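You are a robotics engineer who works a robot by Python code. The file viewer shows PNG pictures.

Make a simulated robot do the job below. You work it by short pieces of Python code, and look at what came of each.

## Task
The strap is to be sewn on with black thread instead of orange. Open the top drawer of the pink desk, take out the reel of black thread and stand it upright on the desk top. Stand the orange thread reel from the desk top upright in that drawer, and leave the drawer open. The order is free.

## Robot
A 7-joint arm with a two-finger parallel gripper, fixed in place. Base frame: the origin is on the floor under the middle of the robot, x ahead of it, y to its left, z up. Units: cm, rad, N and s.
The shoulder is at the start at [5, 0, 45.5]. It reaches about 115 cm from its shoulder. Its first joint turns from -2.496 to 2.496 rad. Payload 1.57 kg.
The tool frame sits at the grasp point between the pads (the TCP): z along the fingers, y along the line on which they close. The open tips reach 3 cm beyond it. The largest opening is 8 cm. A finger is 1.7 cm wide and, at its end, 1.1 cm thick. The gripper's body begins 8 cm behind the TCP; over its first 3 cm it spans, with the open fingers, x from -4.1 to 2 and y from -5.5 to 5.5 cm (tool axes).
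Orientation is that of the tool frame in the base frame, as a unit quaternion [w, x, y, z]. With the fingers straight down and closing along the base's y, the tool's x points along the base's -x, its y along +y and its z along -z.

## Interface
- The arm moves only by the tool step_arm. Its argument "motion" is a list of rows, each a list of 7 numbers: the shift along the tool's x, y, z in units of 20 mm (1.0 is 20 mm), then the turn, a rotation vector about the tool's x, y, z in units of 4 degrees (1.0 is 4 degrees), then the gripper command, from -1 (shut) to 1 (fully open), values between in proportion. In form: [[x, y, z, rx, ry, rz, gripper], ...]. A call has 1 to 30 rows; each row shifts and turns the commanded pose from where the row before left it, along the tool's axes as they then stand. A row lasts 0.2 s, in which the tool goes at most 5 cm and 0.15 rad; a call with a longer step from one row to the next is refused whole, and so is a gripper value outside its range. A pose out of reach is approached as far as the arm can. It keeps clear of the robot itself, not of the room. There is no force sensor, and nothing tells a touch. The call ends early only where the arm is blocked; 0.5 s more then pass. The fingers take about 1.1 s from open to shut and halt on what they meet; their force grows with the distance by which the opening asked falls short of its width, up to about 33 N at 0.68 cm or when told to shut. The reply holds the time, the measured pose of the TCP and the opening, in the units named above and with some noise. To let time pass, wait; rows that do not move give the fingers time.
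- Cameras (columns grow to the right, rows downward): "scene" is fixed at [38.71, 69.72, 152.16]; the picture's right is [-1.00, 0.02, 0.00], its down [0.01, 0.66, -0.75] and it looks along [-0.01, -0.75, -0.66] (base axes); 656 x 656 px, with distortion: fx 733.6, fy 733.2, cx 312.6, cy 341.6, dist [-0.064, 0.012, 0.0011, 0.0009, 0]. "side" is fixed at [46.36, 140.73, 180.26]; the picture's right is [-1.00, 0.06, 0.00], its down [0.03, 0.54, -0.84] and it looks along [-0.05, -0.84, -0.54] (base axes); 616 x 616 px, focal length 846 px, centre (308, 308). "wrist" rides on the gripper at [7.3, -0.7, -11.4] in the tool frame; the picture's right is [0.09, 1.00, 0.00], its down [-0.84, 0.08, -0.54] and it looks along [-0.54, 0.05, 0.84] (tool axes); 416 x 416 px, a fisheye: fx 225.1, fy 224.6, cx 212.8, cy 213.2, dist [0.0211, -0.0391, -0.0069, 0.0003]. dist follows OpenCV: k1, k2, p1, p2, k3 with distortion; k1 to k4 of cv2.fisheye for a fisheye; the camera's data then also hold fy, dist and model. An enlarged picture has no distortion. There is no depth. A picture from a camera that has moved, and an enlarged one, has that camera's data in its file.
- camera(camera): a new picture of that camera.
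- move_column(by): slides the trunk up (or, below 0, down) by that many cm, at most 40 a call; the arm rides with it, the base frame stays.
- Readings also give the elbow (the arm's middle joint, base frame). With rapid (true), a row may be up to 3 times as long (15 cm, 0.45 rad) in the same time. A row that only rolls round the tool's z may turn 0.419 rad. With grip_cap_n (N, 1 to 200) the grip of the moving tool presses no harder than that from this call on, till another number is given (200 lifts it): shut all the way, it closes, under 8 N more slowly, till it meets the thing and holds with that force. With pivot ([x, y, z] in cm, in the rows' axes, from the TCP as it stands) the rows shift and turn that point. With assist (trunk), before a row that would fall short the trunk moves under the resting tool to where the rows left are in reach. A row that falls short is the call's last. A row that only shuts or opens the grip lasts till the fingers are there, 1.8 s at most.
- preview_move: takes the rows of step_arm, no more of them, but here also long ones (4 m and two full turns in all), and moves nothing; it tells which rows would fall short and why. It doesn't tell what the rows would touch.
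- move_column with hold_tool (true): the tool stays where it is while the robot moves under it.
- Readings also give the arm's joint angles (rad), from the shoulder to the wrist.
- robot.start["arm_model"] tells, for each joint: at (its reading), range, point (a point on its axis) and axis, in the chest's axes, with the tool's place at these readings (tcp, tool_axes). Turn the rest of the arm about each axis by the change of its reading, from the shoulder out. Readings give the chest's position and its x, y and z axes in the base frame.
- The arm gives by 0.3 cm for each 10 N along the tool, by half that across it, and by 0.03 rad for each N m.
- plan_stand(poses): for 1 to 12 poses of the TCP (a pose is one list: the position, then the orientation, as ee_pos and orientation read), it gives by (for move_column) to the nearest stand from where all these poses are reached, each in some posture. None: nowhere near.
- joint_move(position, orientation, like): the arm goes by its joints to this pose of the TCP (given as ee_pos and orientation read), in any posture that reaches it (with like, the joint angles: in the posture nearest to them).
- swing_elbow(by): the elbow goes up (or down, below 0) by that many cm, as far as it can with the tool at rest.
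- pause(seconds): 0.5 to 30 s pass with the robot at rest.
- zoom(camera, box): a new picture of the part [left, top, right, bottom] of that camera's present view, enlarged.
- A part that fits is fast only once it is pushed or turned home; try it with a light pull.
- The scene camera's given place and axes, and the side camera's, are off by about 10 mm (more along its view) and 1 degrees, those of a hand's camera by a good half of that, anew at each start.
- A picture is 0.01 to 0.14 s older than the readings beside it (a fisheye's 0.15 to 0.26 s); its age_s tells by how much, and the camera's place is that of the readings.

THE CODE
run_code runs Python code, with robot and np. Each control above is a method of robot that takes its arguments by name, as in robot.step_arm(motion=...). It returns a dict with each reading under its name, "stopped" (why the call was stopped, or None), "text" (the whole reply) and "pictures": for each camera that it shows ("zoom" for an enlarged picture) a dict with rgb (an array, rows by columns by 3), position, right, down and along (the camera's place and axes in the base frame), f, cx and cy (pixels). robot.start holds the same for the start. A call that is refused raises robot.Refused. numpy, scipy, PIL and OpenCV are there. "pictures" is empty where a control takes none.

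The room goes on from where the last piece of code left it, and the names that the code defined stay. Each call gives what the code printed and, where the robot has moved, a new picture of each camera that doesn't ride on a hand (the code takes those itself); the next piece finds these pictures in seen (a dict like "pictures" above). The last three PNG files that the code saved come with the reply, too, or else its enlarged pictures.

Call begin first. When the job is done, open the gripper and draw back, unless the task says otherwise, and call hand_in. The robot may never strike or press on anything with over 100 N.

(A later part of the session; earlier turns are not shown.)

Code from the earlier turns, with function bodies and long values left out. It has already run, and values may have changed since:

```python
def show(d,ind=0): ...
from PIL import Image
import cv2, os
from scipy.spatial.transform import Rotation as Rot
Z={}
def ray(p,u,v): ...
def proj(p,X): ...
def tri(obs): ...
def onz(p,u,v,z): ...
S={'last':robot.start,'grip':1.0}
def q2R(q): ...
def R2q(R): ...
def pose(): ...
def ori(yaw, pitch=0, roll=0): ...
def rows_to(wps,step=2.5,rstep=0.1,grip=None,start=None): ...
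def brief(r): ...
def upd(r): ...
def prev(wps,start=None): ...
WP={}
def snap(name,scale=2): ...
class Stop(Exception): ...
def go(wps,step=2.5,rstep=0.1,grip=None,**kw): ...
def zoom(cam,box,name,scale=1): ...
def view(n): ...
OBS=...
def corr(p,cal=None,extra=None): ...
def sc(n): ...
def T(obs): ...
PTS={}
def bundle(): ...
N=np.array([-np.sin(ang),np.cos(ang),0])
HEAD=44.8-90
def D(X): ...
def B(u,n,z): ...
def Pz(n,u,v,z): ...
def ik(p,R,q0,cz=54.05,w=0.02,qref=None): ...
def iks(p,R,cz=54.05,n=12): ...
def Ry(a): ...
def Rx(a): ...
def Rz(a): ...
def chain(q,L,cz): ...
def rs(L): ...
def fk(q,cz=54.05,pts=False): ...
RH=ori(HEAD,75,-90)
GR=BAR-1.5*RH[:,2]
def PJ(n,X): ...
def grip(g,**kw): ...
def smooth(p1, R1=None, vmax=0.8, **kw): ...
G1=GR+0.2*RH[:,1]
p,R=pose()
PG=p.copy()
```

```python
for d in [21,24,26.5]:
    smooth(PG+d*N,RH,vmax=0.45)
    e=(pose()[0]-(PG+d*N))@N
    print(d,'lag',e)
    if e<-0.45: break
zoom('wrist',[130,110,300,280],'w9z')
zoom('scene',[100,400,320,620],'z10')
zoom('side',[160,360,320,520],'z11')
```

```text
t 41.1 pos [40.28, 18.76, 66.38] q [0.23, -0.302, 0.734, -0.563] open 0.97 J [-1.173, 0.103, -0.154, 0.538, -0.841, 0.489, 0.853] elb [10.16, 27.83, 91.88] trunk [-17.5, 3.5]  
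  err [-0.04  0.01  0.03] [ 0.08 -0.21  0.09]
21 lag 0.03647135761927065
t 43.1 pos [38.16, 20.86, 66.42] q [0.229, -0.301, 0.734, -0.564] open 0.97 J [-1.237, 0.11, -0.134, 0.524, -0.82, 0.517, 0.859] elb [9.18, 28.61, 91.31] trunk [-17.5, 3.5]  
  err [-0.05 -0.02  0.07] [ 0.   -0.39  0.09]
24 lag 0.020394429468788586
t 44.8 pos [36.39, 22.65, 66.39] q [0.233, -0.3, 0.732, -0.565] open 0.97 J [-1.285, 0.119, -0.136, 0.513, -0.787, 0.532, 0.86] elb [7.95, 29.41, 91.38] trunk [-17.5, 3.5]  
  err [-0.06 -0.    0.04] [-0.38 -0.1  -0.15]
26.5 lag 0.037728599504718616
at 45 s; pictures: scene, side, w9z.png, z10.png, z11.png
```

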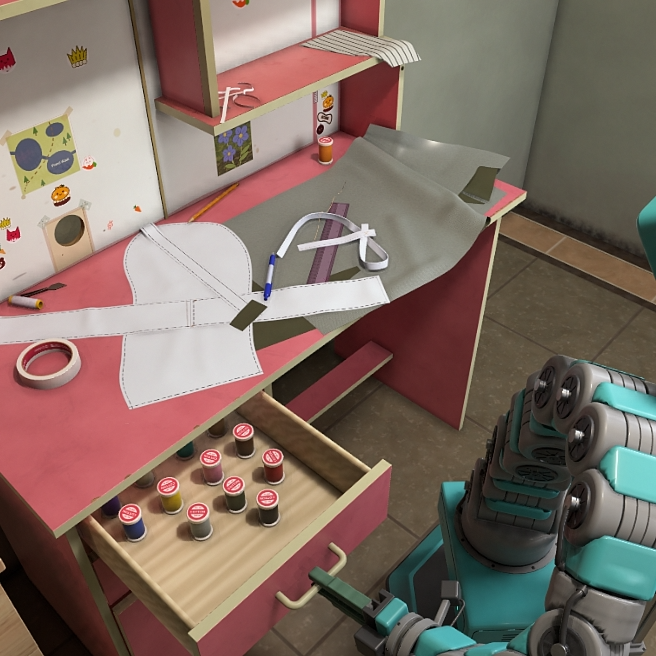

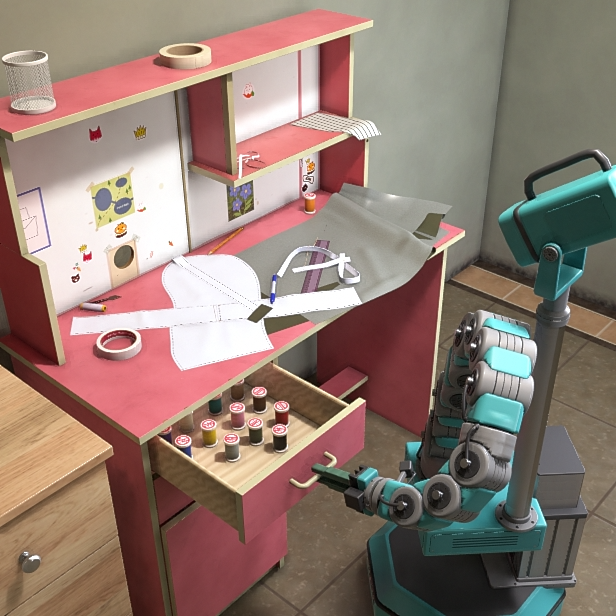

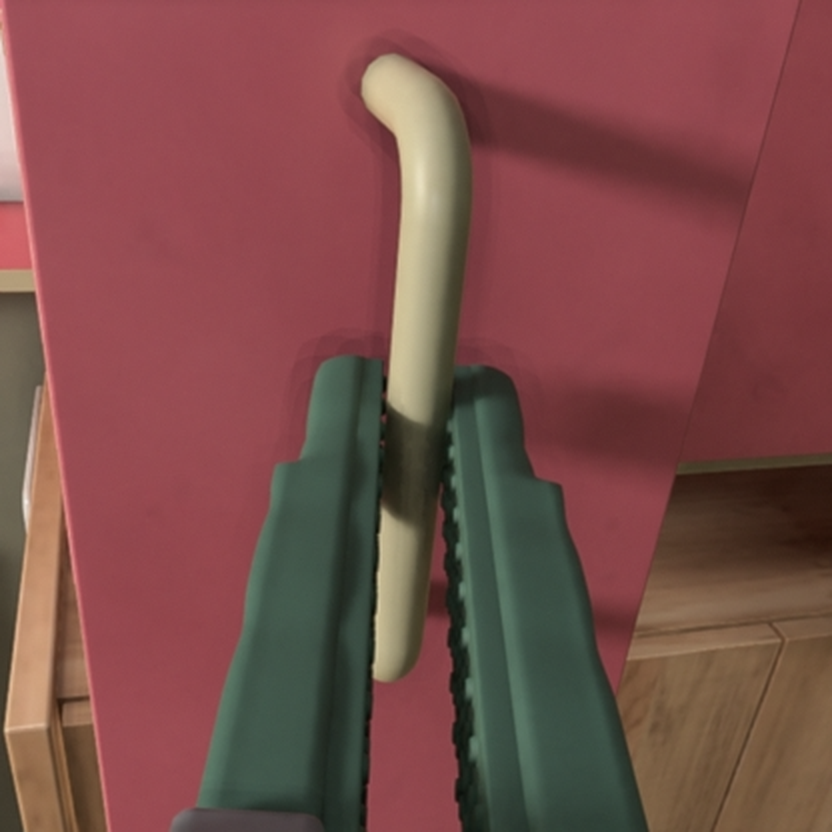

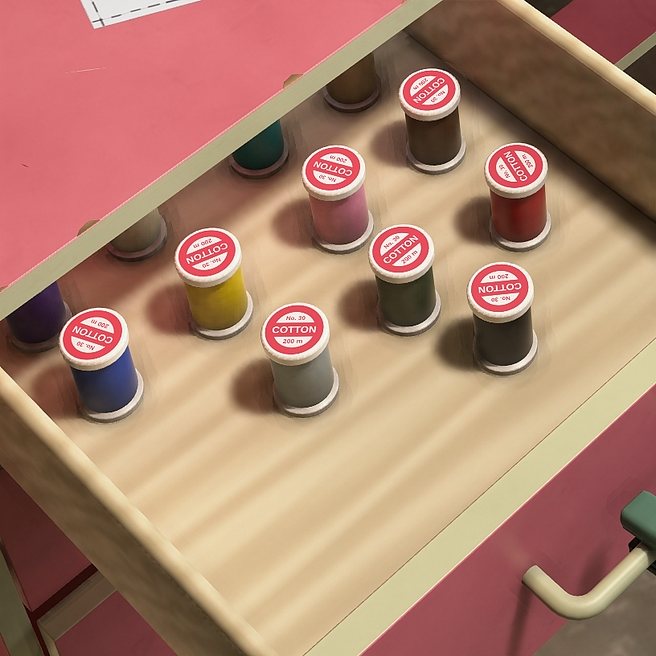

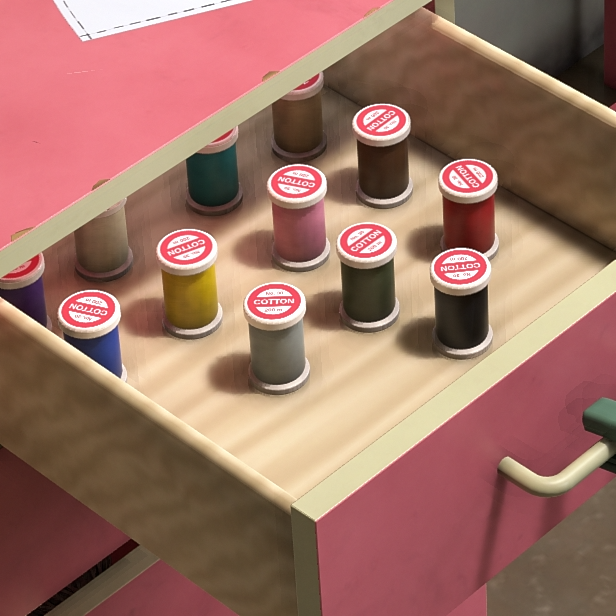

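```python
for nm,o in {'black':{'z10':(500,287),'z11':(461,267)},'green':{'z10':(401,250),'z11':(367,241)},'red':{'z10':(516,166),'z11':(468,176)},'grey':{'z10':(295,329),'z11':(275,301)},'yellow':{'z10':(208,253),'z11':(187,247)},'pink':{'z10':(334,170),'z11':(297,182)},'brown':{'z10':(429,92),'z11':(381,120)},'blue':{'z10':(93,335),'z11':(89,310)}}.items():
    X,e=T(o); print(nm,D(X),e)
grip(0.1)
p,R=pose()
w=[(p-5.5*RH[:,2],RH),(B(0,36,80),ori(HEAD,60,-80)),(B(0,28,84),ori(HEAD,25,-45)),(B(0,22,80),ori(HEAD,0,0))]
prev(w)
go(w[:1],step=1.5)
go(w[1:2])
```

```text
black [-4.96 13.83 65.38] [0.01, 0.01]
green [-3.    8.72 65.57] [0.0, 0.0]
red [-10.62   9.04  65.57] [0.01, 0.01]
grey [ 3.62  8.48 65.54] [0.01, 0.01]
yellow [ 3.76  1.82 65.58] [0.02, 0.02]
pink [-3.93  2.42 65.67] [0.04, 0.04]
brown [-10.73   2.22  65.88] [0.03, 0.03]
blue [10.55  1.61 65.51] [0.01, 0.01]
t 45.9 pos [36.45, 22.77, 66.33] q [0.235, -0.302, 0.735, -0.56] open 4.37 J [-1.286, 0.115, -0.136, 0.513, -0.785, 0.529, 0.864] elb [7.71, 29.4, 91.64] trunk [-17.5, 3.5]  
19 rows: every row is in reach
t 47.3 pos [32.84, 26.62, 67.46] q [0.234, -0.304, 0.732, -0.563] open 4.37 J [-1.396, 0.131, -0.103, 0.476, -0.77, 0.586, 0.848] elb [5.87, 30.68, 91.97] trunk [-17.5, 3.5]  
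  err [ 0.13  0.08 -0.29] [-0.14  0.31  0.07]
t 48.0 pos [32.68, 26.56, 67.74] q [0.233, -0.3, 0.735, -0.561] open 4.37 J [-1.393, 0.129, -0.101, 0.475, -0.768, 0.59, 0.845] elb [5.93, 30.42, 92.54] trunk [-17.5, 3.5]  
  err [ -0.22   0.24 -12.26] [-14.81   1.3    9.58]
at 48 s; pictures: scene, side
```

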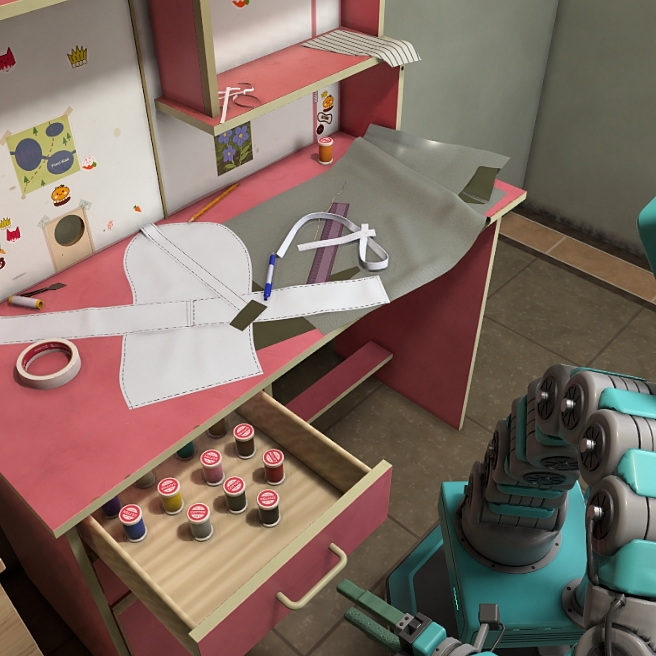

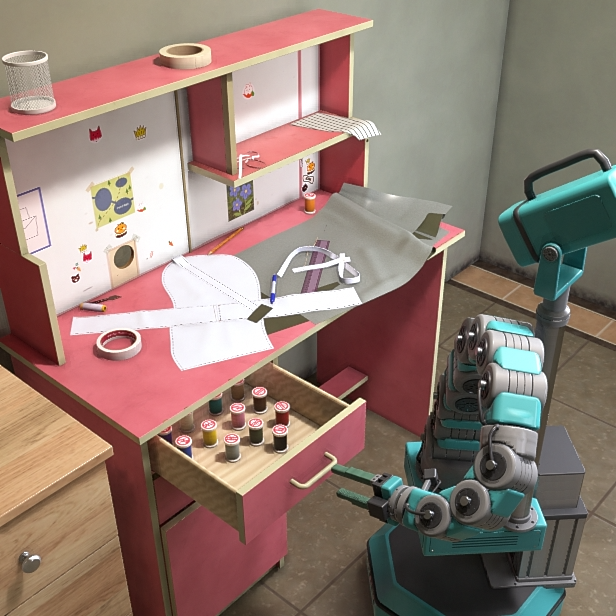

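```python
print(S['last']['text'])
prev([(B(0,36,80),ori(HEAD,60,-80))])
prev([(B(0,36,80),RH)])
```

```text
time: 48.0
ee_pos: [32.68, 26.56, 67.74]
orientation: [0.233, -0.3, 0.735, -0.561]
opening: 4.37
joint angles: [-1.393, 0.129, -0.101, 0.475, -0.768, 0.59, 0.845]
elbow: [5.93, 30.42, 92.54]
out of reach, approached as far as the arm can: row 1 (row 1: the arm would meet the robot's body; short by 1.9 cm and 0.052 rad)
joints allow a turn about the tool's z of: [0.0, 0.0]
trunk travel left (down, up): [-17.5, 3.5]
chest position: [0.01, 0.12, 54.05]
chest axes: [[1.0, 0.0, 0.0002], [0.0, 1.0, -0.0031], [-0.0002, 0.0031, 1.0]]
3 rows: would fall short: row 1, 2, 3 (row 1: the arm would meet the robot's body; short by 4.1 cm and 0.105 rad; another posture of the arm reaches the last pose; with assist the robot looks for a place from which the rows are in reach)
3 rows: would fall short: row 1, 2, 3 (row 1: the arm would meet the robot's body; short by 4.1 cm and 0.0 rad; no clear posture reaches the last pose from here; it does with the tool turned by [0.192, 0.192, 0.0] rad about the base axes; with assist the robot looks for a place from which the rows are in reach)
at 48 s; pictures: scene, side
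```

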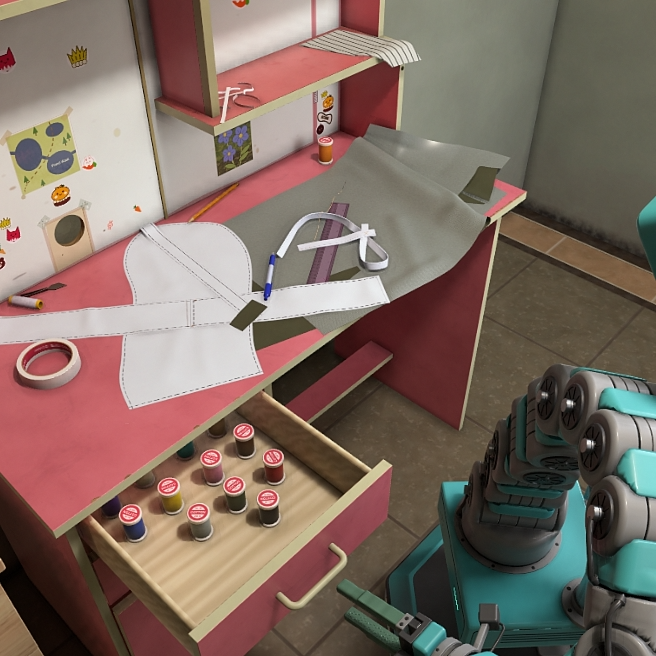

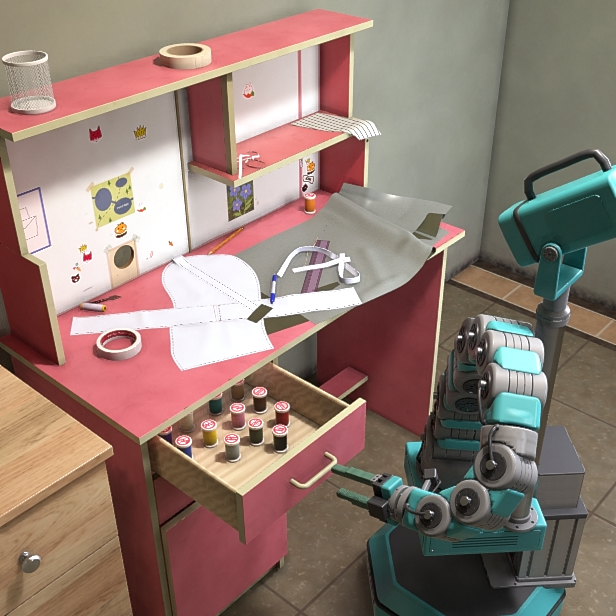

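```python
def go(wps,step=2.5,rstep=0.1,grip=None,**kw):
    if grip is not None: S['grip']=grip
    rows=rows_to(wps,step,rstep)
    for i in range(0,len(rows),30):
        r=robot.step_arm(motion=rows[i:i+30],**kw); upd(r)
        if r['stopped'] or 'out of reach' in r['text']: print(r['text']); raise Stop(str(r['stopped']))
    p,R=pose(); 
    Rt=[w[1] for w in wps if w[1] is not None]
    print('  err',p-np.array(wps[-1][0]), (np.degrees(Rot.from_matrix(R.T@Rt[-1]).as_rotvec()) if Rt else ''))
    return r
def prev(wps,start=None):
    for st,rs_ in [(2.5,0.1),(4.5,0.14),(7,0.22),(10,0.3)]:
        rows=rows_to(wps,step=st,rstep=rs_,start=start)
        if len(rows)<=30: break
    r=robot.preview_move(motion=rows); print(len(rows),'rows:',r['text']); return r
print('pole base',T({'sc':(590,603),'si':(516,514)}) if False else '')
Z['sc']=dict(seen['scene'],cam='scene'); Z['si']=dict(seen['side'],cam='side')
print('pole base',T({'sc':(590,603),'si':(516,514)}))
print('head', T({'sc':(637,222),'si':(498,215)}))
print(D(pose()[0]))
prev([(B(6,34.5,69),ori(HEAD,65,-90)),(B(8,34,80),ori(HEAD,45,-80))])
prev([(B(0,34,68),ori(HEAD,55,-90)),(B(2,33,80),ori(HEAD,35,-80))])
prev([(B(6,34.5,69),ori(HEAD,65,-90)),(B(8,34,80),ori(HEAD,45,-80)),(B(4,22,82),ori(HEAD,15,-45)),(B(0,20,80),ori(HEAD,0,0))])
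```

```text
pole base 
pole base (array([-4.79, 14.7 , 45.4 ]), [0.03, 0.03])
head (array([  6.76,  12.26, 115.06]), [0.39, 0.39])
[ 0.01 36.32 67.74]
8 rows: every row is in reach
9 rows: would fall short: row 1, 2, 3, 4, 5, 6, 7, 8, 9 (row 1: the arm would meet the robot's body; short by 0.6 cm and 0.087 rad; another posture of the arm reaches the last pose; with assist the robot looks for a place from which the rows are in reach)
25 rows: every row is in reach
at 48 s; pictures: scene, side
```

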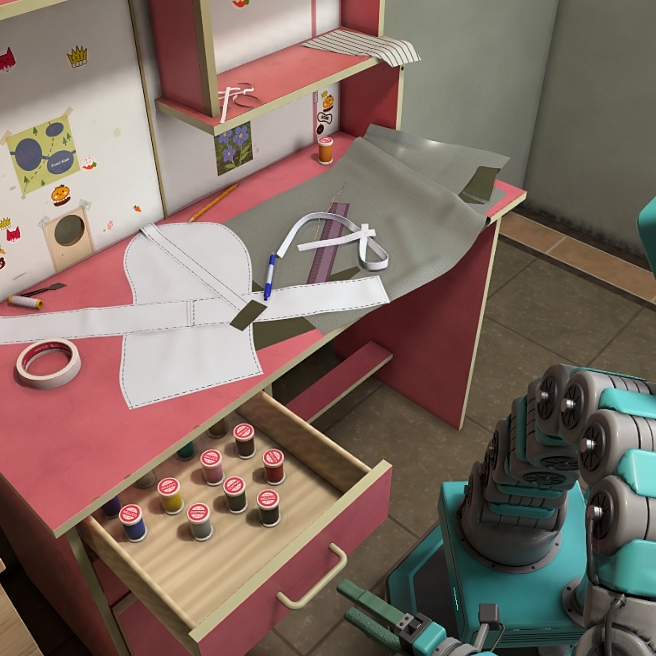

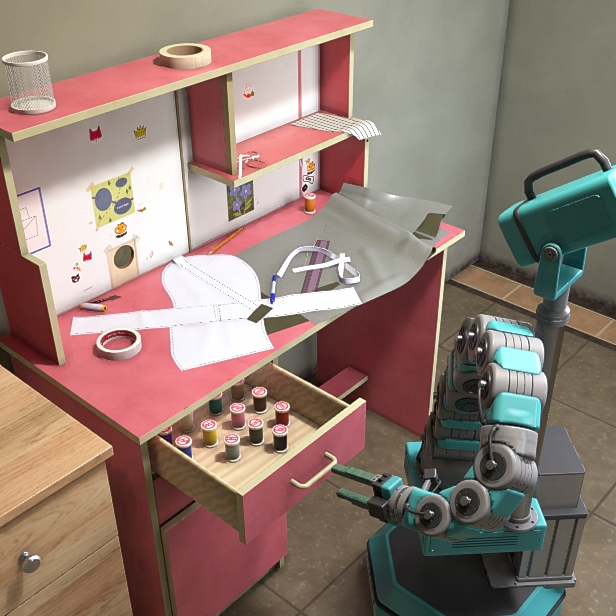

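```python
w=[(B(7,35.3,69),ori(HEAD,65,-90)),(B(9,34,80),ori(HEAD,45,-80)),(B(4,22,82),ori(HEAD,15,-45)),(B(0,20,80),ori(HEAD,0,0))]
r=prev(w)
assert 'every row' in r['text']
go(w[:2],step=2)
go(w[2:],step=2)
upd(robot.pause(seconds=0.5)); snap('w10')
zoom('wrist',[100,80,330,310],'w10z')
```

```text
25 rows: every row is in reach
t 50.5 pos [40.7, 31.07, 80.0] q [0.176, -0.278, 0.881, -0.339] open 4.37 J [-1.279, 0.108, 0.056, 0.288, -0.86, 0.651, 0.436] elb [15.32, 23.4, 102.08] trunk [-17.5, 3.5]  
  err [ 0.   -0.18  0.  ] [0.09 0.09 0.18]
t 54.6 pos [44.21, 15.11, 80.04] q [0.003, 0.383, 0.924, 0.002] open 4.37 J [-0.894, 0.021, 0.26, 0.26, -0.571, 0.653, 1.403] elb [24.49, 1.36, 103.75] trunk [-17.5, 3.5]  
  err [0.03 0.14 0.04] [0.34 0.23 0.17]
t 55.1 pos [44.22, 15.12, 80.02] q [0.002, 0.382, 0.924, 0.001] open 4.37 J [-0.895, 0.021, 0.26, 0.26, -0.571, 0.653, 1.403] elb [24.49, 1.36, 103.75] trunk [-17.5, 3.5]
at 55 s; pictures: scene, side, w10.png, w10z.png
```

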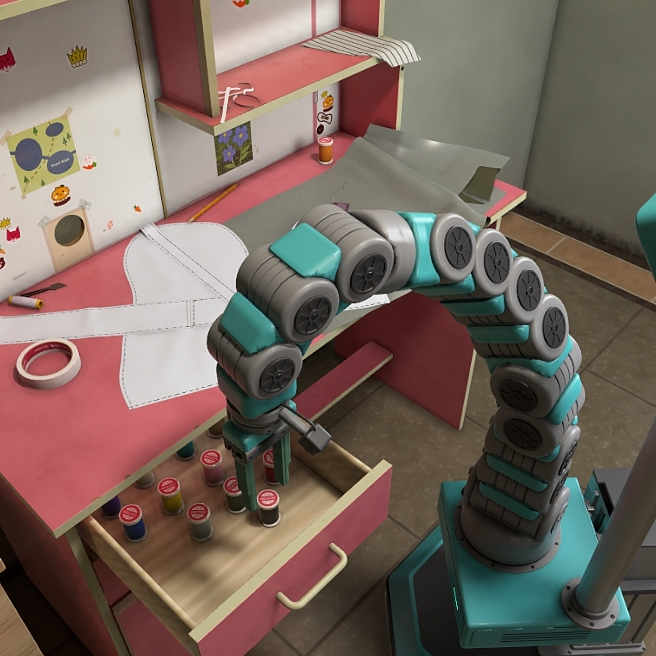

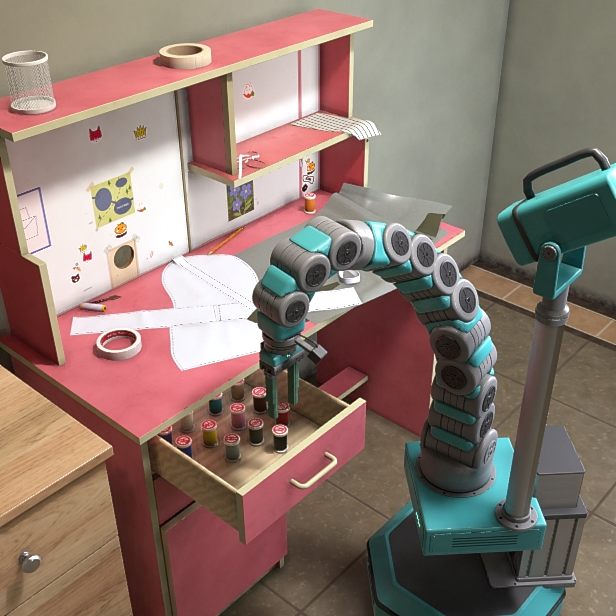

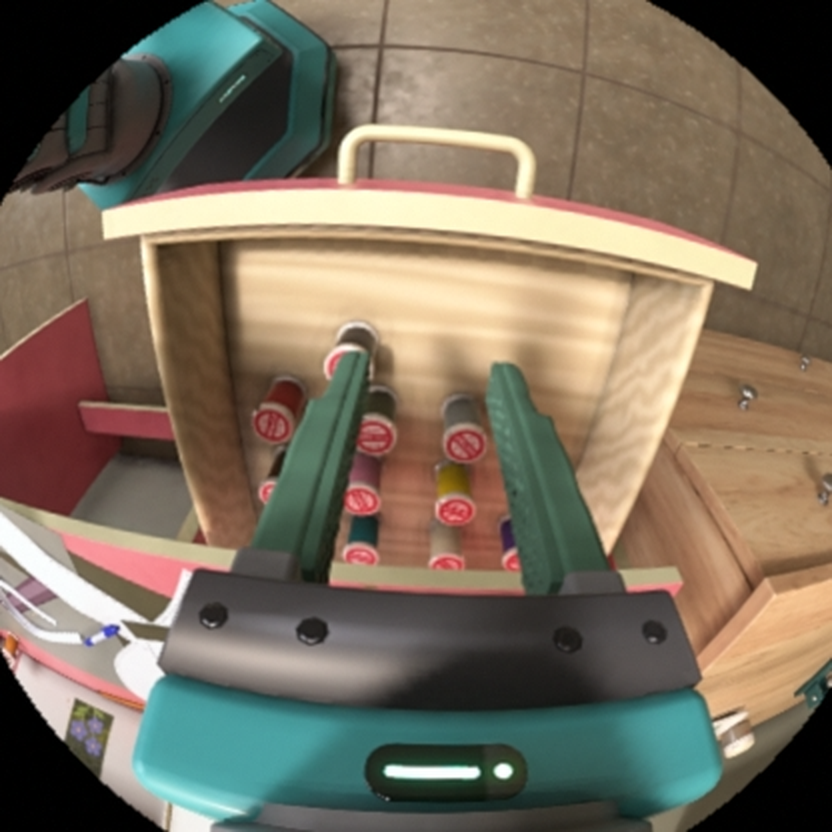

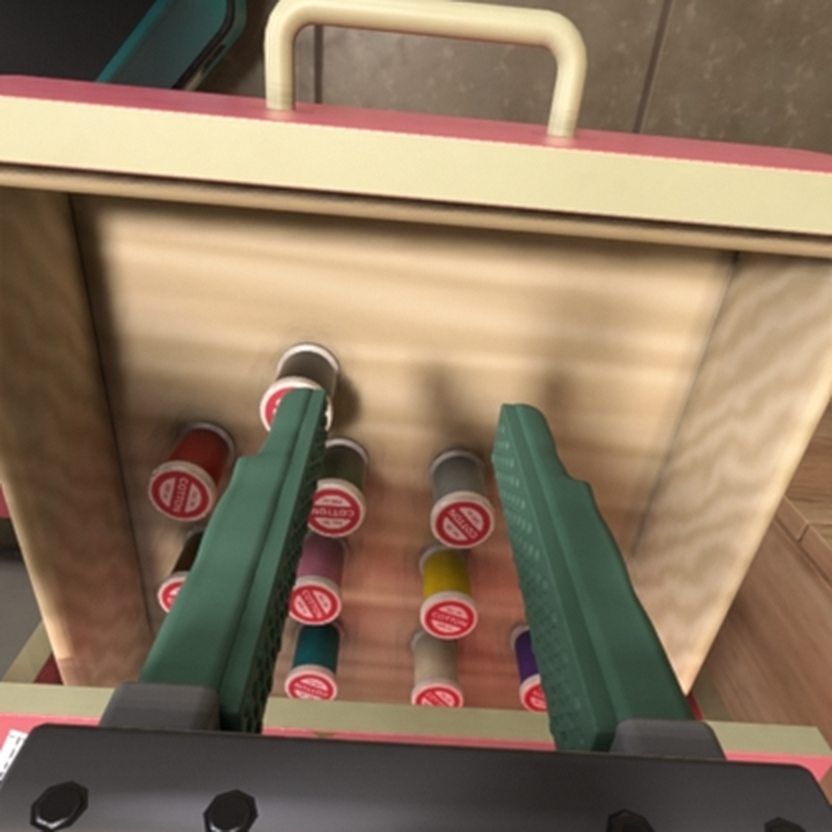

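```python
w=[(B(-2,18,77),ori(HEAD,25,0))]
r=prev(w); assert 'every row' in r['text']
go(w,step=2,grip=1)
upd(robot.pause(seconds=0.5)); snap('w11')
zoom('wrist',[140,130,290,280],'w11z')
```

```text
5 rows: every row is in reach
t 56.6 pos [44.06, 12.19, 77.1] q [0.195, 0.377, 0.901, -0.085] open 7.96 J [-0.792, -0.012, 0.122, 0.386, -0.672, 0.545, 1.553] elb [18.29, 4.6, 104.34] trunk [-17.5, 3.5]  
  err [-0.11  0.05  0.1 ] [-0.44 -0.43 -0.11]
t 57.1 pos [44.06, 12.19, 77.09] q [0.195, 0.377, 0.901, -0.085] open 7.96 J [-0.792, -0.012, 0.122, 0.386, -0.672, 0.545, 1.552] elb [18.29, 4.6, 104.34] trunk [-17.5, 3.5]
at 57 s; pictures: scene, side, w11.png, w11z.png
```

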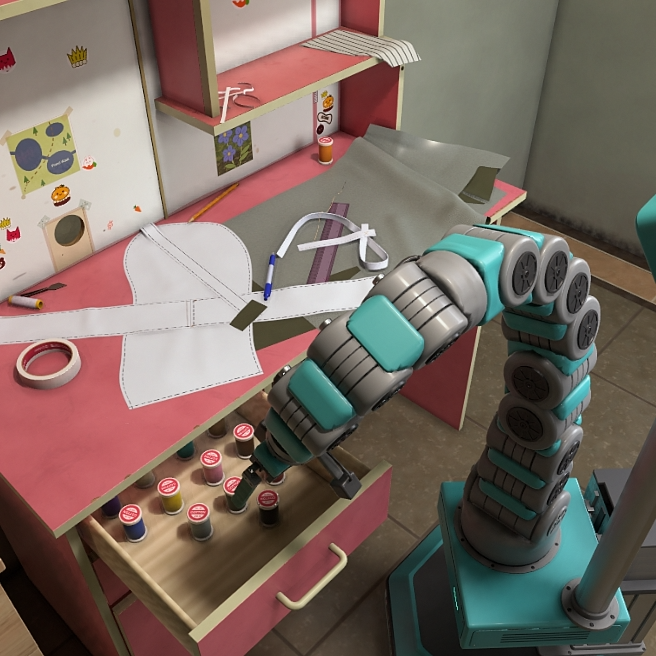

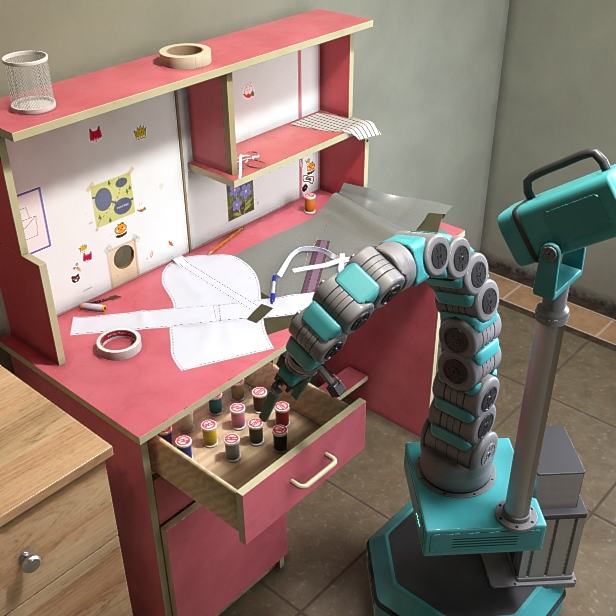

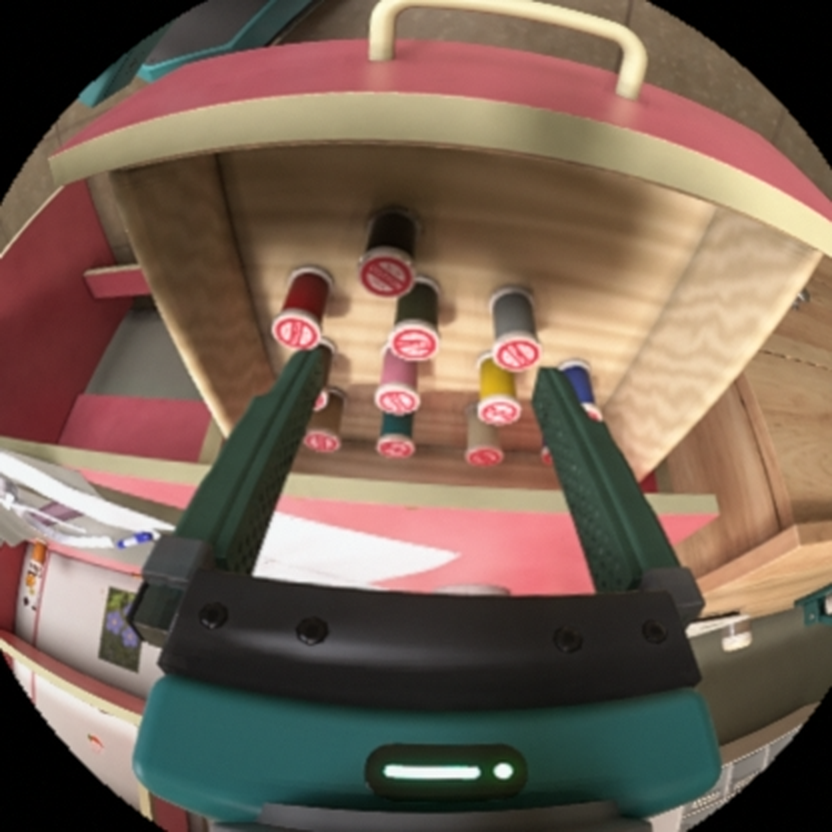

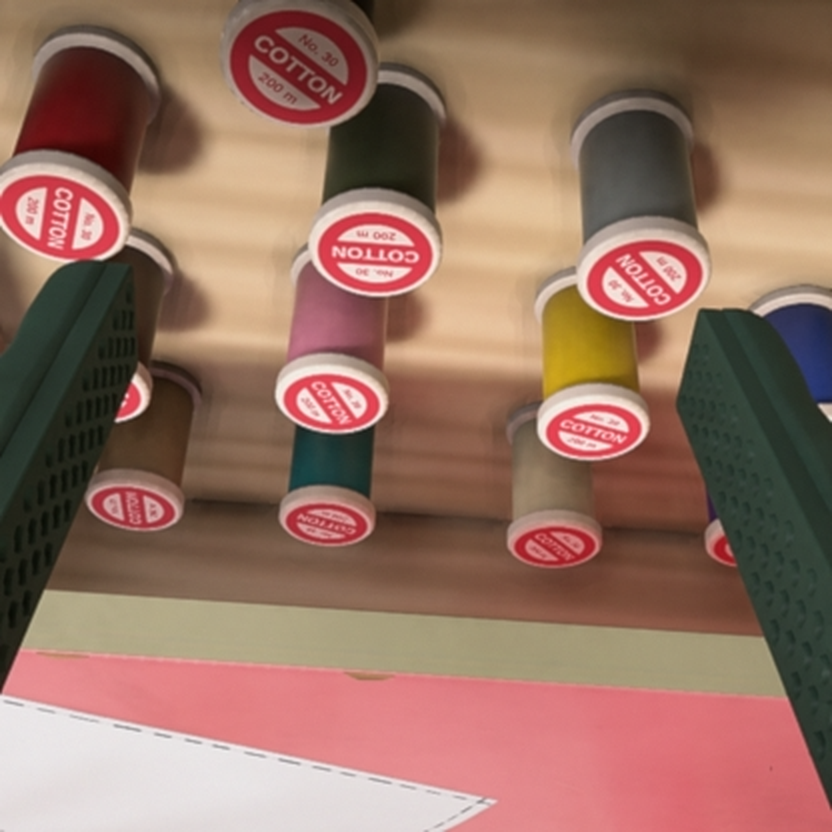

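```python
WP['w11']['cam']='wrist'; WP['w10']['cam']='wrist'
RE={'black':{'z10':(500,287),'z11':(461,267),'w11z':(300,58)},'green':{'z10':(401,250),'z11':(367,241),'w11z':(375,250),'w10z':(335,513)},'red':{'z10':(516,166),'z11':(468,176),'w11z':(61,215),'w10z':(183,496)},'grey':{'z10':(295,329),'z11':(275,301),'w11z':(644,276),'w10z':(463,524)},'yellow':{'z10':(208,253),'z11':(187,247),'w11z':(594,429),'w10z':(449,619)},'pink':{'z10':(334,170),'z11':(297,182),'w11z':(332,401),'w10z':(316,604)}}
for nm,o in RE.items():
    X,e=T(o); print(nm,D(X),e)
OBS.update(RE)
OBS.update({'h1Rb':{'z1':(405,198),'z2':(347,180),'w5z':(424,127),'w6z':(404,80)}})
bundle()
for k in ['reel','h1L','h1R','deskc','papL','papR','backc']+list(RE): print(k,D(PTS[k]))
zoom('wrist',[160,85,230,155],'w11b')
zoom('side',[250,400,310,460],'z12')
```

```text
black [-4.77 14.07 65.58] [0.13, 0.05, 0.18]
green [-2.87  8.87 65.72] [0.07, 0.02, 0.07, 0.08]
red [-10.43   9.22  65.74] [0.1, 0.04, 0.07, 0.1]
grey [ 3.74  8.67 65.7 ] [0.09, 0.05, 0.06, 0.07]
yellow [ 3.88  2.01 65.74] [0.07, 0.06, 0.05, 0.07]
pink [-3.79  2.59 65.82] [0.08, 0.06, 0.07, 0.13]
reel [ 33.77 -75.29  79.46] [('w4z', 0.4), ('z4', 0.3), ('z5', 0.4), ('z3', 0.5)]
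fA [ 51.27 -68.82  84.15] [('w4z', 0.2), ('z4', 0.7), ('z5', 0.5)]
fB [ 53.79 -66.44  81.36] [('w4z', 0.2), ('z4', 0.4), ('z5', 0.7)]
fC [ 54.21 -66.01  85.83] [('w4z', 0.6), ('z4', 3.1), ('z5', 1.0)]
ru1 [ 29.55 -57.62  74.18] [('w4z', 0.6), ('z4', 0.7), ('z5', 0.6)]
ru2 [ 32.81 -57.91  74.43] [('w4z', 0.1), ('z4', 0.2), ('z5', 0.1)]
pencil [ 52.47 -66.24  74.4 ] [('w4z', 0.3), ('z4', 0.3), ('z5', 0.1)]
needle [ 29.7  -66.9   74.31] [('w4z', 0.2), ('z4', 0.5), ('z5', 0.6)]
backc [ 29.9  -89.74  74.54] [('w4z', 0.1), ('z4', 0.2), ('z5', 0.4)]
picc [ 49.38 -70.9   77.59] [('w4z', 0.3), ('z4', 0.1), ('z5', 0.7)]
deskc [71.55 17.81 73.72] [('z1', 1.7), ('z2', 1.3), ('w1', 0.6), ('w3', 0.8)]
papL [64.98 -2.67 74.13] [('z1', 0.7), ('z2', 0.6), ('w1', 0.8), ('w2', 0.2)]
papR [45.55 -9.54 74.06] [('z1', 0.8), ('z2', 0.4), ('w0', 0.6), ('w1', 0.5), ('w2', 0.7)]
h1L [61.73  4.46 66.23] [('z1', 0.5), ('z2', 0.2), ('w2', 1.8), ('w3', 0.7)]
h1R [54.78 -2.74 66.11] [('z1', 0.3), ('z2', 0.4), ('w1', 0.3), ('w3', 0.2)]
h2L [61.83  4.19 52.55] [('z1', 0.2), ('z2', 0.1), ('w0', 0.1), ('w1', 1.4), ('w2', 1.4), ('w3', 0.6)]
h2R [54.75 -2.8  52.62] [('z1', 0.6), ('z2', 0.8), ('w1', 0.2), ('w2', 1.7), ('w3', 0.7)]
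gapR [ 46.07 -11.79  58.6 ] [('z1', 0.8), ('z2', 1.1), ('w0', 1.9), ('w1', 2.2), ('w2', 1.3), ('w3', 1.1)]
gapL [70.99 12.9  58.35] [('z1', 0.6), ('z2', 0.3), ('w1', 0.9), ('w2', 0.6), ('w3', 0.8)]
doorTR [ 43.84 -11.66  44.72] [('z1', 0.8), ('z2', 0.1), ('w1', 0.4), ('w2', 1.0), ('w3', 1.2)]
doorBR [ 43.89 -11.84   6.62] [('z1', 0.7), ('w0', 0.5), ('w1', 1.5), ('w2', 2.9), ('w3', 1.1)]
tipP [ 29.69 -34.85  87.08] [('z4', 0.7), ('z5', 0.3)]
tipM [ 21.05 -37.87  87.05] [('z4', 1.2), ('z5', 1.0)]
c1 [ 21.33 -37.35  87.05] [('w4z', 0.1)]
c2 [ 21.78 -38.53  87.97] [('w4z', 0.1)]
c3 [ 28.92 -34.56  87.08] [('w4z', 0.1)]
c4 [ 29.35 -35.74  87.98] [('w4z', 0.1)]
black [44.96  7.53 65.6 ] [('z10', 2.8), ('z11', 1.3), ('w11z', 1.2)]
green [49.99  5.04 65.71] [('z10', 0.5), ('z11', 0.7), ('w11z', 0.5), ('w10z', 1.1)]
red [44.37  0.06 65.8 ] [('z10', 0.8), ('z11', 0.2), ('w11z', 0.3), ('w10z', 0.8)]
grey [54.82  9.59 65.7 ] [('z10', 0.3), ('z11', 0.3), ('w11z', 0.4), ('w10z', 1.1)]
yellow [59.6   4.99 65.77] [('z10', 0.4), ('z11', 0.6), ('w11z', 0.6), ('w10z', 1.5)]
pink [53.75 -0.04 65.84] [('z10', 0.9), ('z11', 0.8), ('w11z', 1.2), ('w10z', 1.5)]
h1Rb [54.76 -2.6  66.25] [('z1', 0.2), ('z2', 0.6), ('w5z', 0.4), ('w6z', 0.3)]
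{'scene': array([-0.11,  0.84,  0.82,  0.5 , -0.81, -0.19]), 'side': array([-0.19, -0.05, -0.15, -0.37, -0.4 , -0.08]), 'wrist': array([ 0.22, -0.15, -0.61,  0.29, -0.35,  0.52])}
reel [-70.98 -36.71  79.46]
h1L [ 5.05  0.18 66.23]
h1R [-4.96 -0.04 66.11]
deskc [21.42  2.73 73.72]
papL [ 2.33 -7.17 74.13]
papR [-16.29   1.64  74.06]
backc [-83.91 -44.24  74.54]
black [-4.69 14.17 65.6 ]
green [-2.87  8.86 65.71]
red [-10.38   9.28  65.8 ]
grey [ 3.76  8.69 65.7 ]
yellow [ 3.91  2.06 65.77]
pink [-3.79  2.61 65.84]
at 57 s; pictures: w11b.png, z12.png
```

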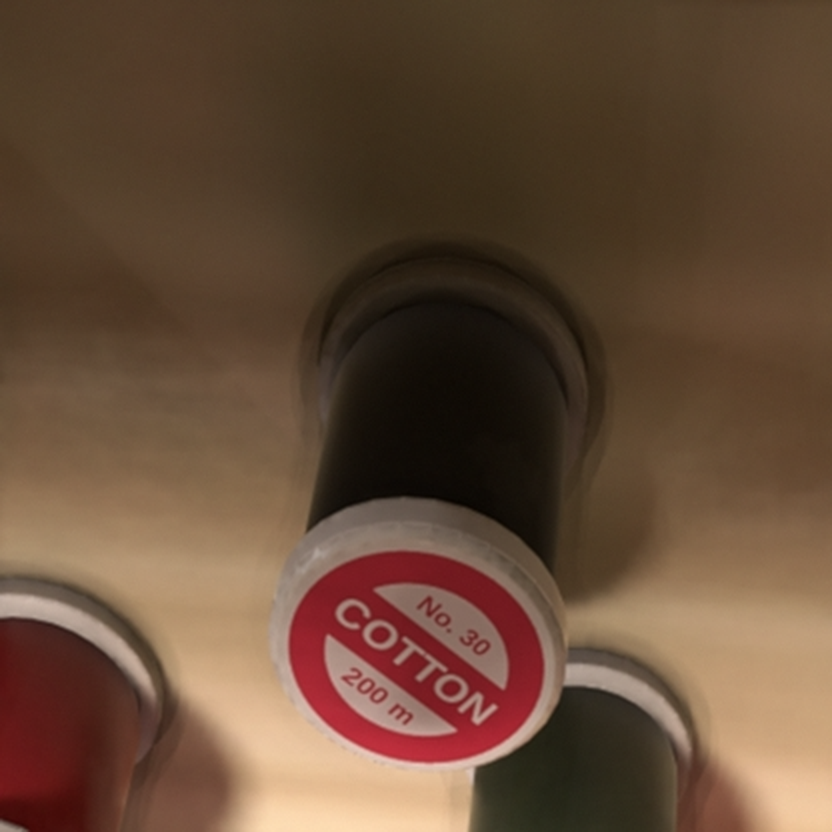

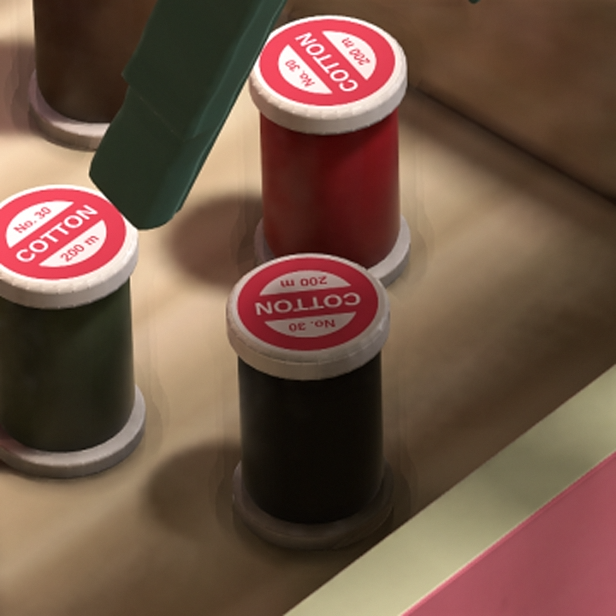

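```python
def draw(n,cyls,out=None):
    p=view(n); s=sc(n); im=np.array(Image.fromarray(p['rgb']).resize((int(p['rgb'].shape[1]*s),int(p['rgb'].shape[0]*s)),Image.LANCZOS)); c=corr(p)
    for X,rad in cyls:
        for a in np.linspace(0,2*np.pi,48,endpoint=False):
            uv=proj(c,np.array(X)+rad*np.array([np.cos(a),np.sin(a),0]))*s
            cv2.circle(im,(int(round(uv[0])),int(round(uv[1]))),1,(0,255,255),-1)
    Image.fromarray(im).save(out or n+'_d.png')
X,e=T({'w11b':(416,657),'z12':(309,303),'z10':(500,287)}); print(X,D(X),e)
BL=X
draw('w11b',[(BL,1.6),(BL-[0,0,5.5],1.65)]); draw('z12',[(BL,1.6),(BL-[0,0,5.5],1.65)])
OR=PTS['reel']; draw('z3',[(OR,1.6),(OR-[0,0,5.5],1.65)])
print('tape',D(Pz('sc',48,368,75)),'paper',[D(Pz('sc',*uv,74)) for uv in [(130,408),(120,370),(124,333),(0,343)]])
q0=np.array(S['last']['joint angles'])
for (u,n) in [(11,-6),(-4.75,14)]:
  for z in ([78.2,83] if n<0 else [64.4,83]):
    for pit in [0,10]:
      for hd in [HEAD,-20,0]:
        q,e,m=ik(B(u,n,z),ori(hd,pit),q0,57); print(u,n,z,pit,hd,q,round(e,2),round(m,2))
```

```text
[44.96  7.45 65.64] [-4.74 14.11 65.64] [0.03, 0.08, 0.05]
tape [  6.37 -22.85  75.  ] paper [array([ 2.07, -7.46, 74.  ]), array([ -1.59, -15.23,  74.  ]), array([ -7.12, -22.01,  74.  ]), array([  8.4 , -35.06,  74.  ])]
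11 -6 78.2 0 -45.2 [-0.07  0.27  0.    0.05 -0.    0.68  0.86] 2.69 1.0
11 -6 78.2 0 -20 [-0.07  0.27 -0.    0.05  0.    0.68  0.42] 2.69 1.0
11 -6 78.2 0 0 [-0.07  0.27  0.    0.05 -0.    0.68  0.07] 2.69 1.0
11 -6 78.2 10 -45.2 [-0.16  0.28  0.01  0.04 -0.17  0.68  0.85] 0.07 1.0
11 -6 78.2 10 -20 [-0.11  0.26  0.01  0.07 -0.09  0.64  0.42] 0.0 0.94
11 -6 78.2 10 0 [-0.07  0.25  0.    0.08 -0.01  0.63  0.07] 0.0 0.92
11 -6 83 0 -45.2 [-0.07  0.25 -0.    0.05  0.    0.68  0.86] 5.01 1.0
11 -6 83 0 -20 [-0.07  0.25 -0.    0.05  0.    0.68  0.42] 5.01 1.0
11 -6 83 0 0 [-0.07  0.25 -0.    0.05  0.    0.68  0.07] 5.01 1.0
11 -6 83 10 -45.2 [-0.16  0.26  0.01  0.04 -0.18  0.68  0.84] 2.38 1.0
11 -6 83 10 -20 [-0.12  0.26  0.    0.03 -0.1   0.68  0.41] 1.41 1.0
11 -6 83 10 0 [-0.07  0.26  0.    0.03 -0.02  0.68  0.06] 1.1 1.0
-4.75 14 64.4 0 -45.2 [-0.2   0.04  0.02  0.47 -0.04  0.39  1.  ] 0.0 0.62
-4.75 14 64.4 0 -20 [-0.22  0.04  0.05  0.47 -0.1   0.39  0.6 ] 0.0 0.62
-4.75 14 64.4 0 0 [-0.26  0.03  0.09  0.47 -0.19  0.39  0.31] 0.0 0.62
-4.75 14 64.4 10 -45.2 [-0.31  0.02  0.02  0.49 -0.22  0.35  1.2 ] 0.0 0.68
-4.75 14 64.4 10 -20 [-0.33  0.    0.12  0.51 -0.4   0.34  0.86] 0.0 0.71
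-4.75 14 64.4 10 0 [-0.31 -0.01  0.15  0.51 -0.43  0.33  0.51] 0.0 0.72
-4.75 14 83 0 -45.2 [-0.18  0.04 -0.    0.29  0.    0.62  0.97] 0.0 0.91
-4.75 14 83 0 -20 [-0.18  0.04 -0.    0.29  0.    0.62  0.53] 0.0 0.91
-4.75 14 83 0 0 [-0.18  0.04 -0.    0.29  0.    0.62  0.18] 0.0 0.91
-4.75 14 83 10 -45.2 [-0.18  0.01 -0.07  0.32 -0.    0.57  0.98] 0.0 0.84
-4.75 14 83 10 -20 [-0.18 -0.   -0.04  0.34 -0.    0.55  0.54] 0.0 0.8
-4.75 14 83 10 0 [-0.18 -0.01 -0.02  0.35  0.    0.53  0.19] 0.0 0.79
at 57 s; pictures: w11b_d.png, z12_d.png, z3_d.png
```

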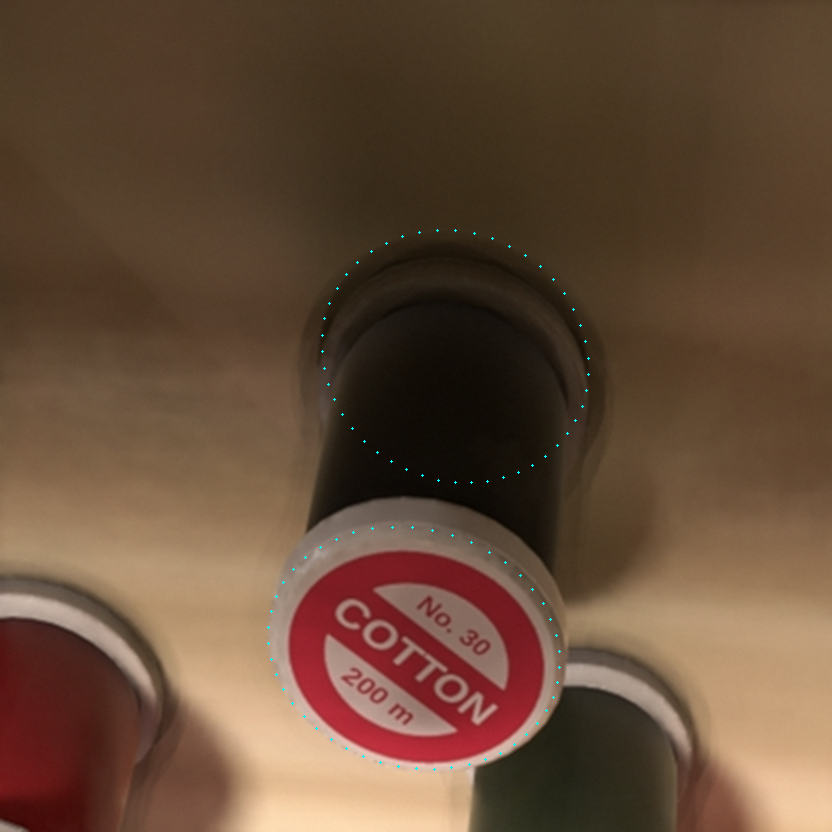

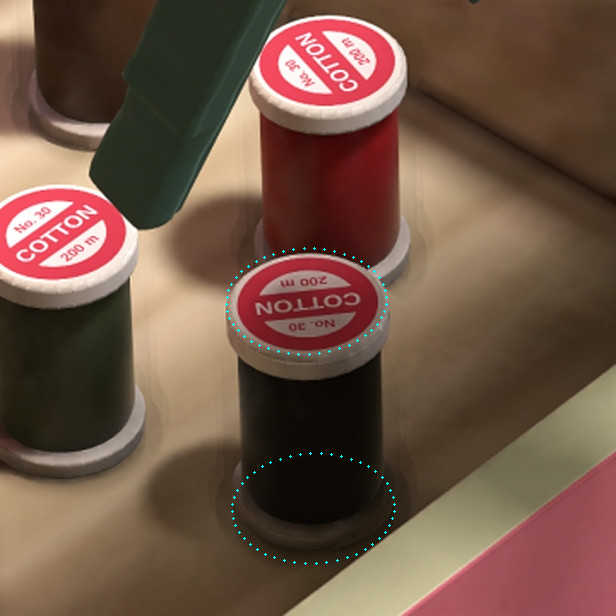

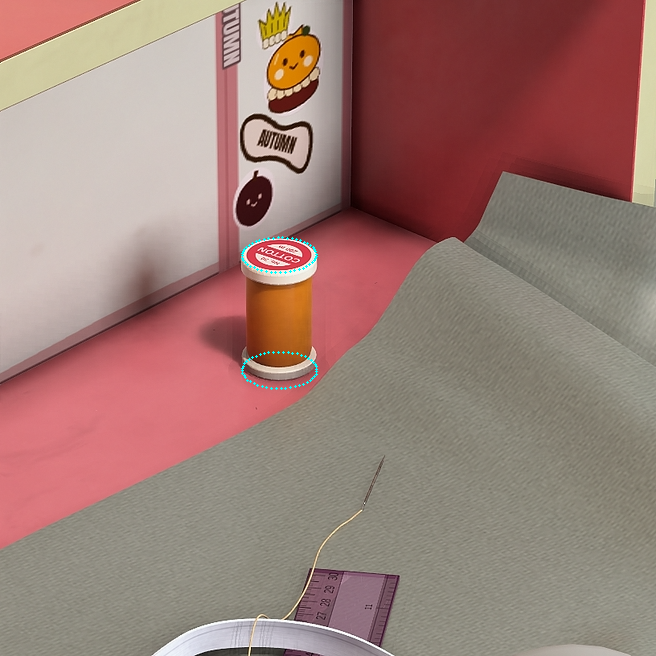

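```python
print(D(OR))
for hd in [-60,-69]:
  for pit in [50,55,60]:
    R=ori(hd,pit,180)
    G=np.array([OR[0],OR[1],77.3])-1.0*R[:,2]
    for cz in [54,57]:
        q,e,m=ik(G,R,np.array([1.1,0.2,0,0.2,0,0.2,-2.9]),cz)
        P=fk(q,cz,True)[2]
        print(hd,pit,cz,q,round(e,2),round(m,2))
        if pit==55 and cz==54: print(np.array([D(x) for x in P[2:]]))
w=[(B(-8,8,86),ori(HEAD,25,0)),(B(-8,8,86),ori(HEAD,25,-90)),(B(-8,8,86),ori(HEAD,25,-180))]
prev(w)
prev(w+[(B(-35,-5,88),ori(-50,40,180)),(B(-60,-14,86),ori(-62,55,180))])
```

```text
[-70.98 -36.71  79.46]
-60 50 54 [ 0.63  0.15  0.38  0.23 -0.81  0.23 -3.  ] 4.34 1.0
-60 50 57 [ 0.63  0.15  0.4   0.24 -0.84  0.21 -3.  ] 3.71 1.0
-60 55 54 [ 0.61  0.14  0.42  0.24 -0.88  0.19 -3.  ] 3.16 1.0
[[-37.79  33.82  68.06]
 [-37.31  31.21  74.08]
 [-39.92  27.8   80.6 ]
 [-44.88  24.89  85.03]
 [-49.34  20.57  88.58]
 [-53.12  15.03  91.11]
 [-55.99   8.61  92.45]
 [-59.4   -4.6   92.63]
 [-61.34 -11.38  91.35]
 [-63.36 -17.75  88.74]]
-60 55 57 [ 0.62  0.14  0.44  0.25 -0.91  0.18 -3.  ] 2.56 1.0
-60 60 54 [ 0.6   0.13  0.45  0.25 -0.95  0.16 -3.  ] 2.04 1.0
-60 60 57 [ 0.62  0.14  0.47  0.27 -0.96  0.14 -3.  ] 1.46 1.0
-69 50 54 [ 0.78  0.2   0.26  0.2  -0.54  0.26 -3.  ] 1.06 1.0
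-69 50 57 [ 0.76  0.2   0.29  0.22 -0.59  0.24 -3.  ] 0.46 1.0
-69 55 54 [ 0.77  0.18  0.29  0.23 -0.61  0.22 -2.99] 0.0 1.0
[[-38.27  32.81  67.8 ]
 [-38.19  29.4   73.42]
 [-40.33  25.46  79.82]
 [-44.25  22.22  85.  ]
 [-47.98  17.74  89.15]
 [-51.39  12.19  92.13]
 [-54.31   5.87  93.79]
 [-58.65  -7.06  94.27]
 [-61.08 -13.68  92.99]
 [-63.54 -19.83  90.22]]
-69 55 57 [ 0.76  0.18  0.31  0.25 -0.71  0.19 -2.92] 0.0 0.97
-69 60 54 [ 0.75  0.16  0.32  0.26 -0.83  0.16 -2.83] 0.0 0.94
-69 60 57 [ 0.79  0.17  0.32  0.29 -0.94  0.14 -2.71] 0.0 0.9
28 rows: every row is in reach
28 rows: every row is in reach
at 57 s; pictures: scene, side
```

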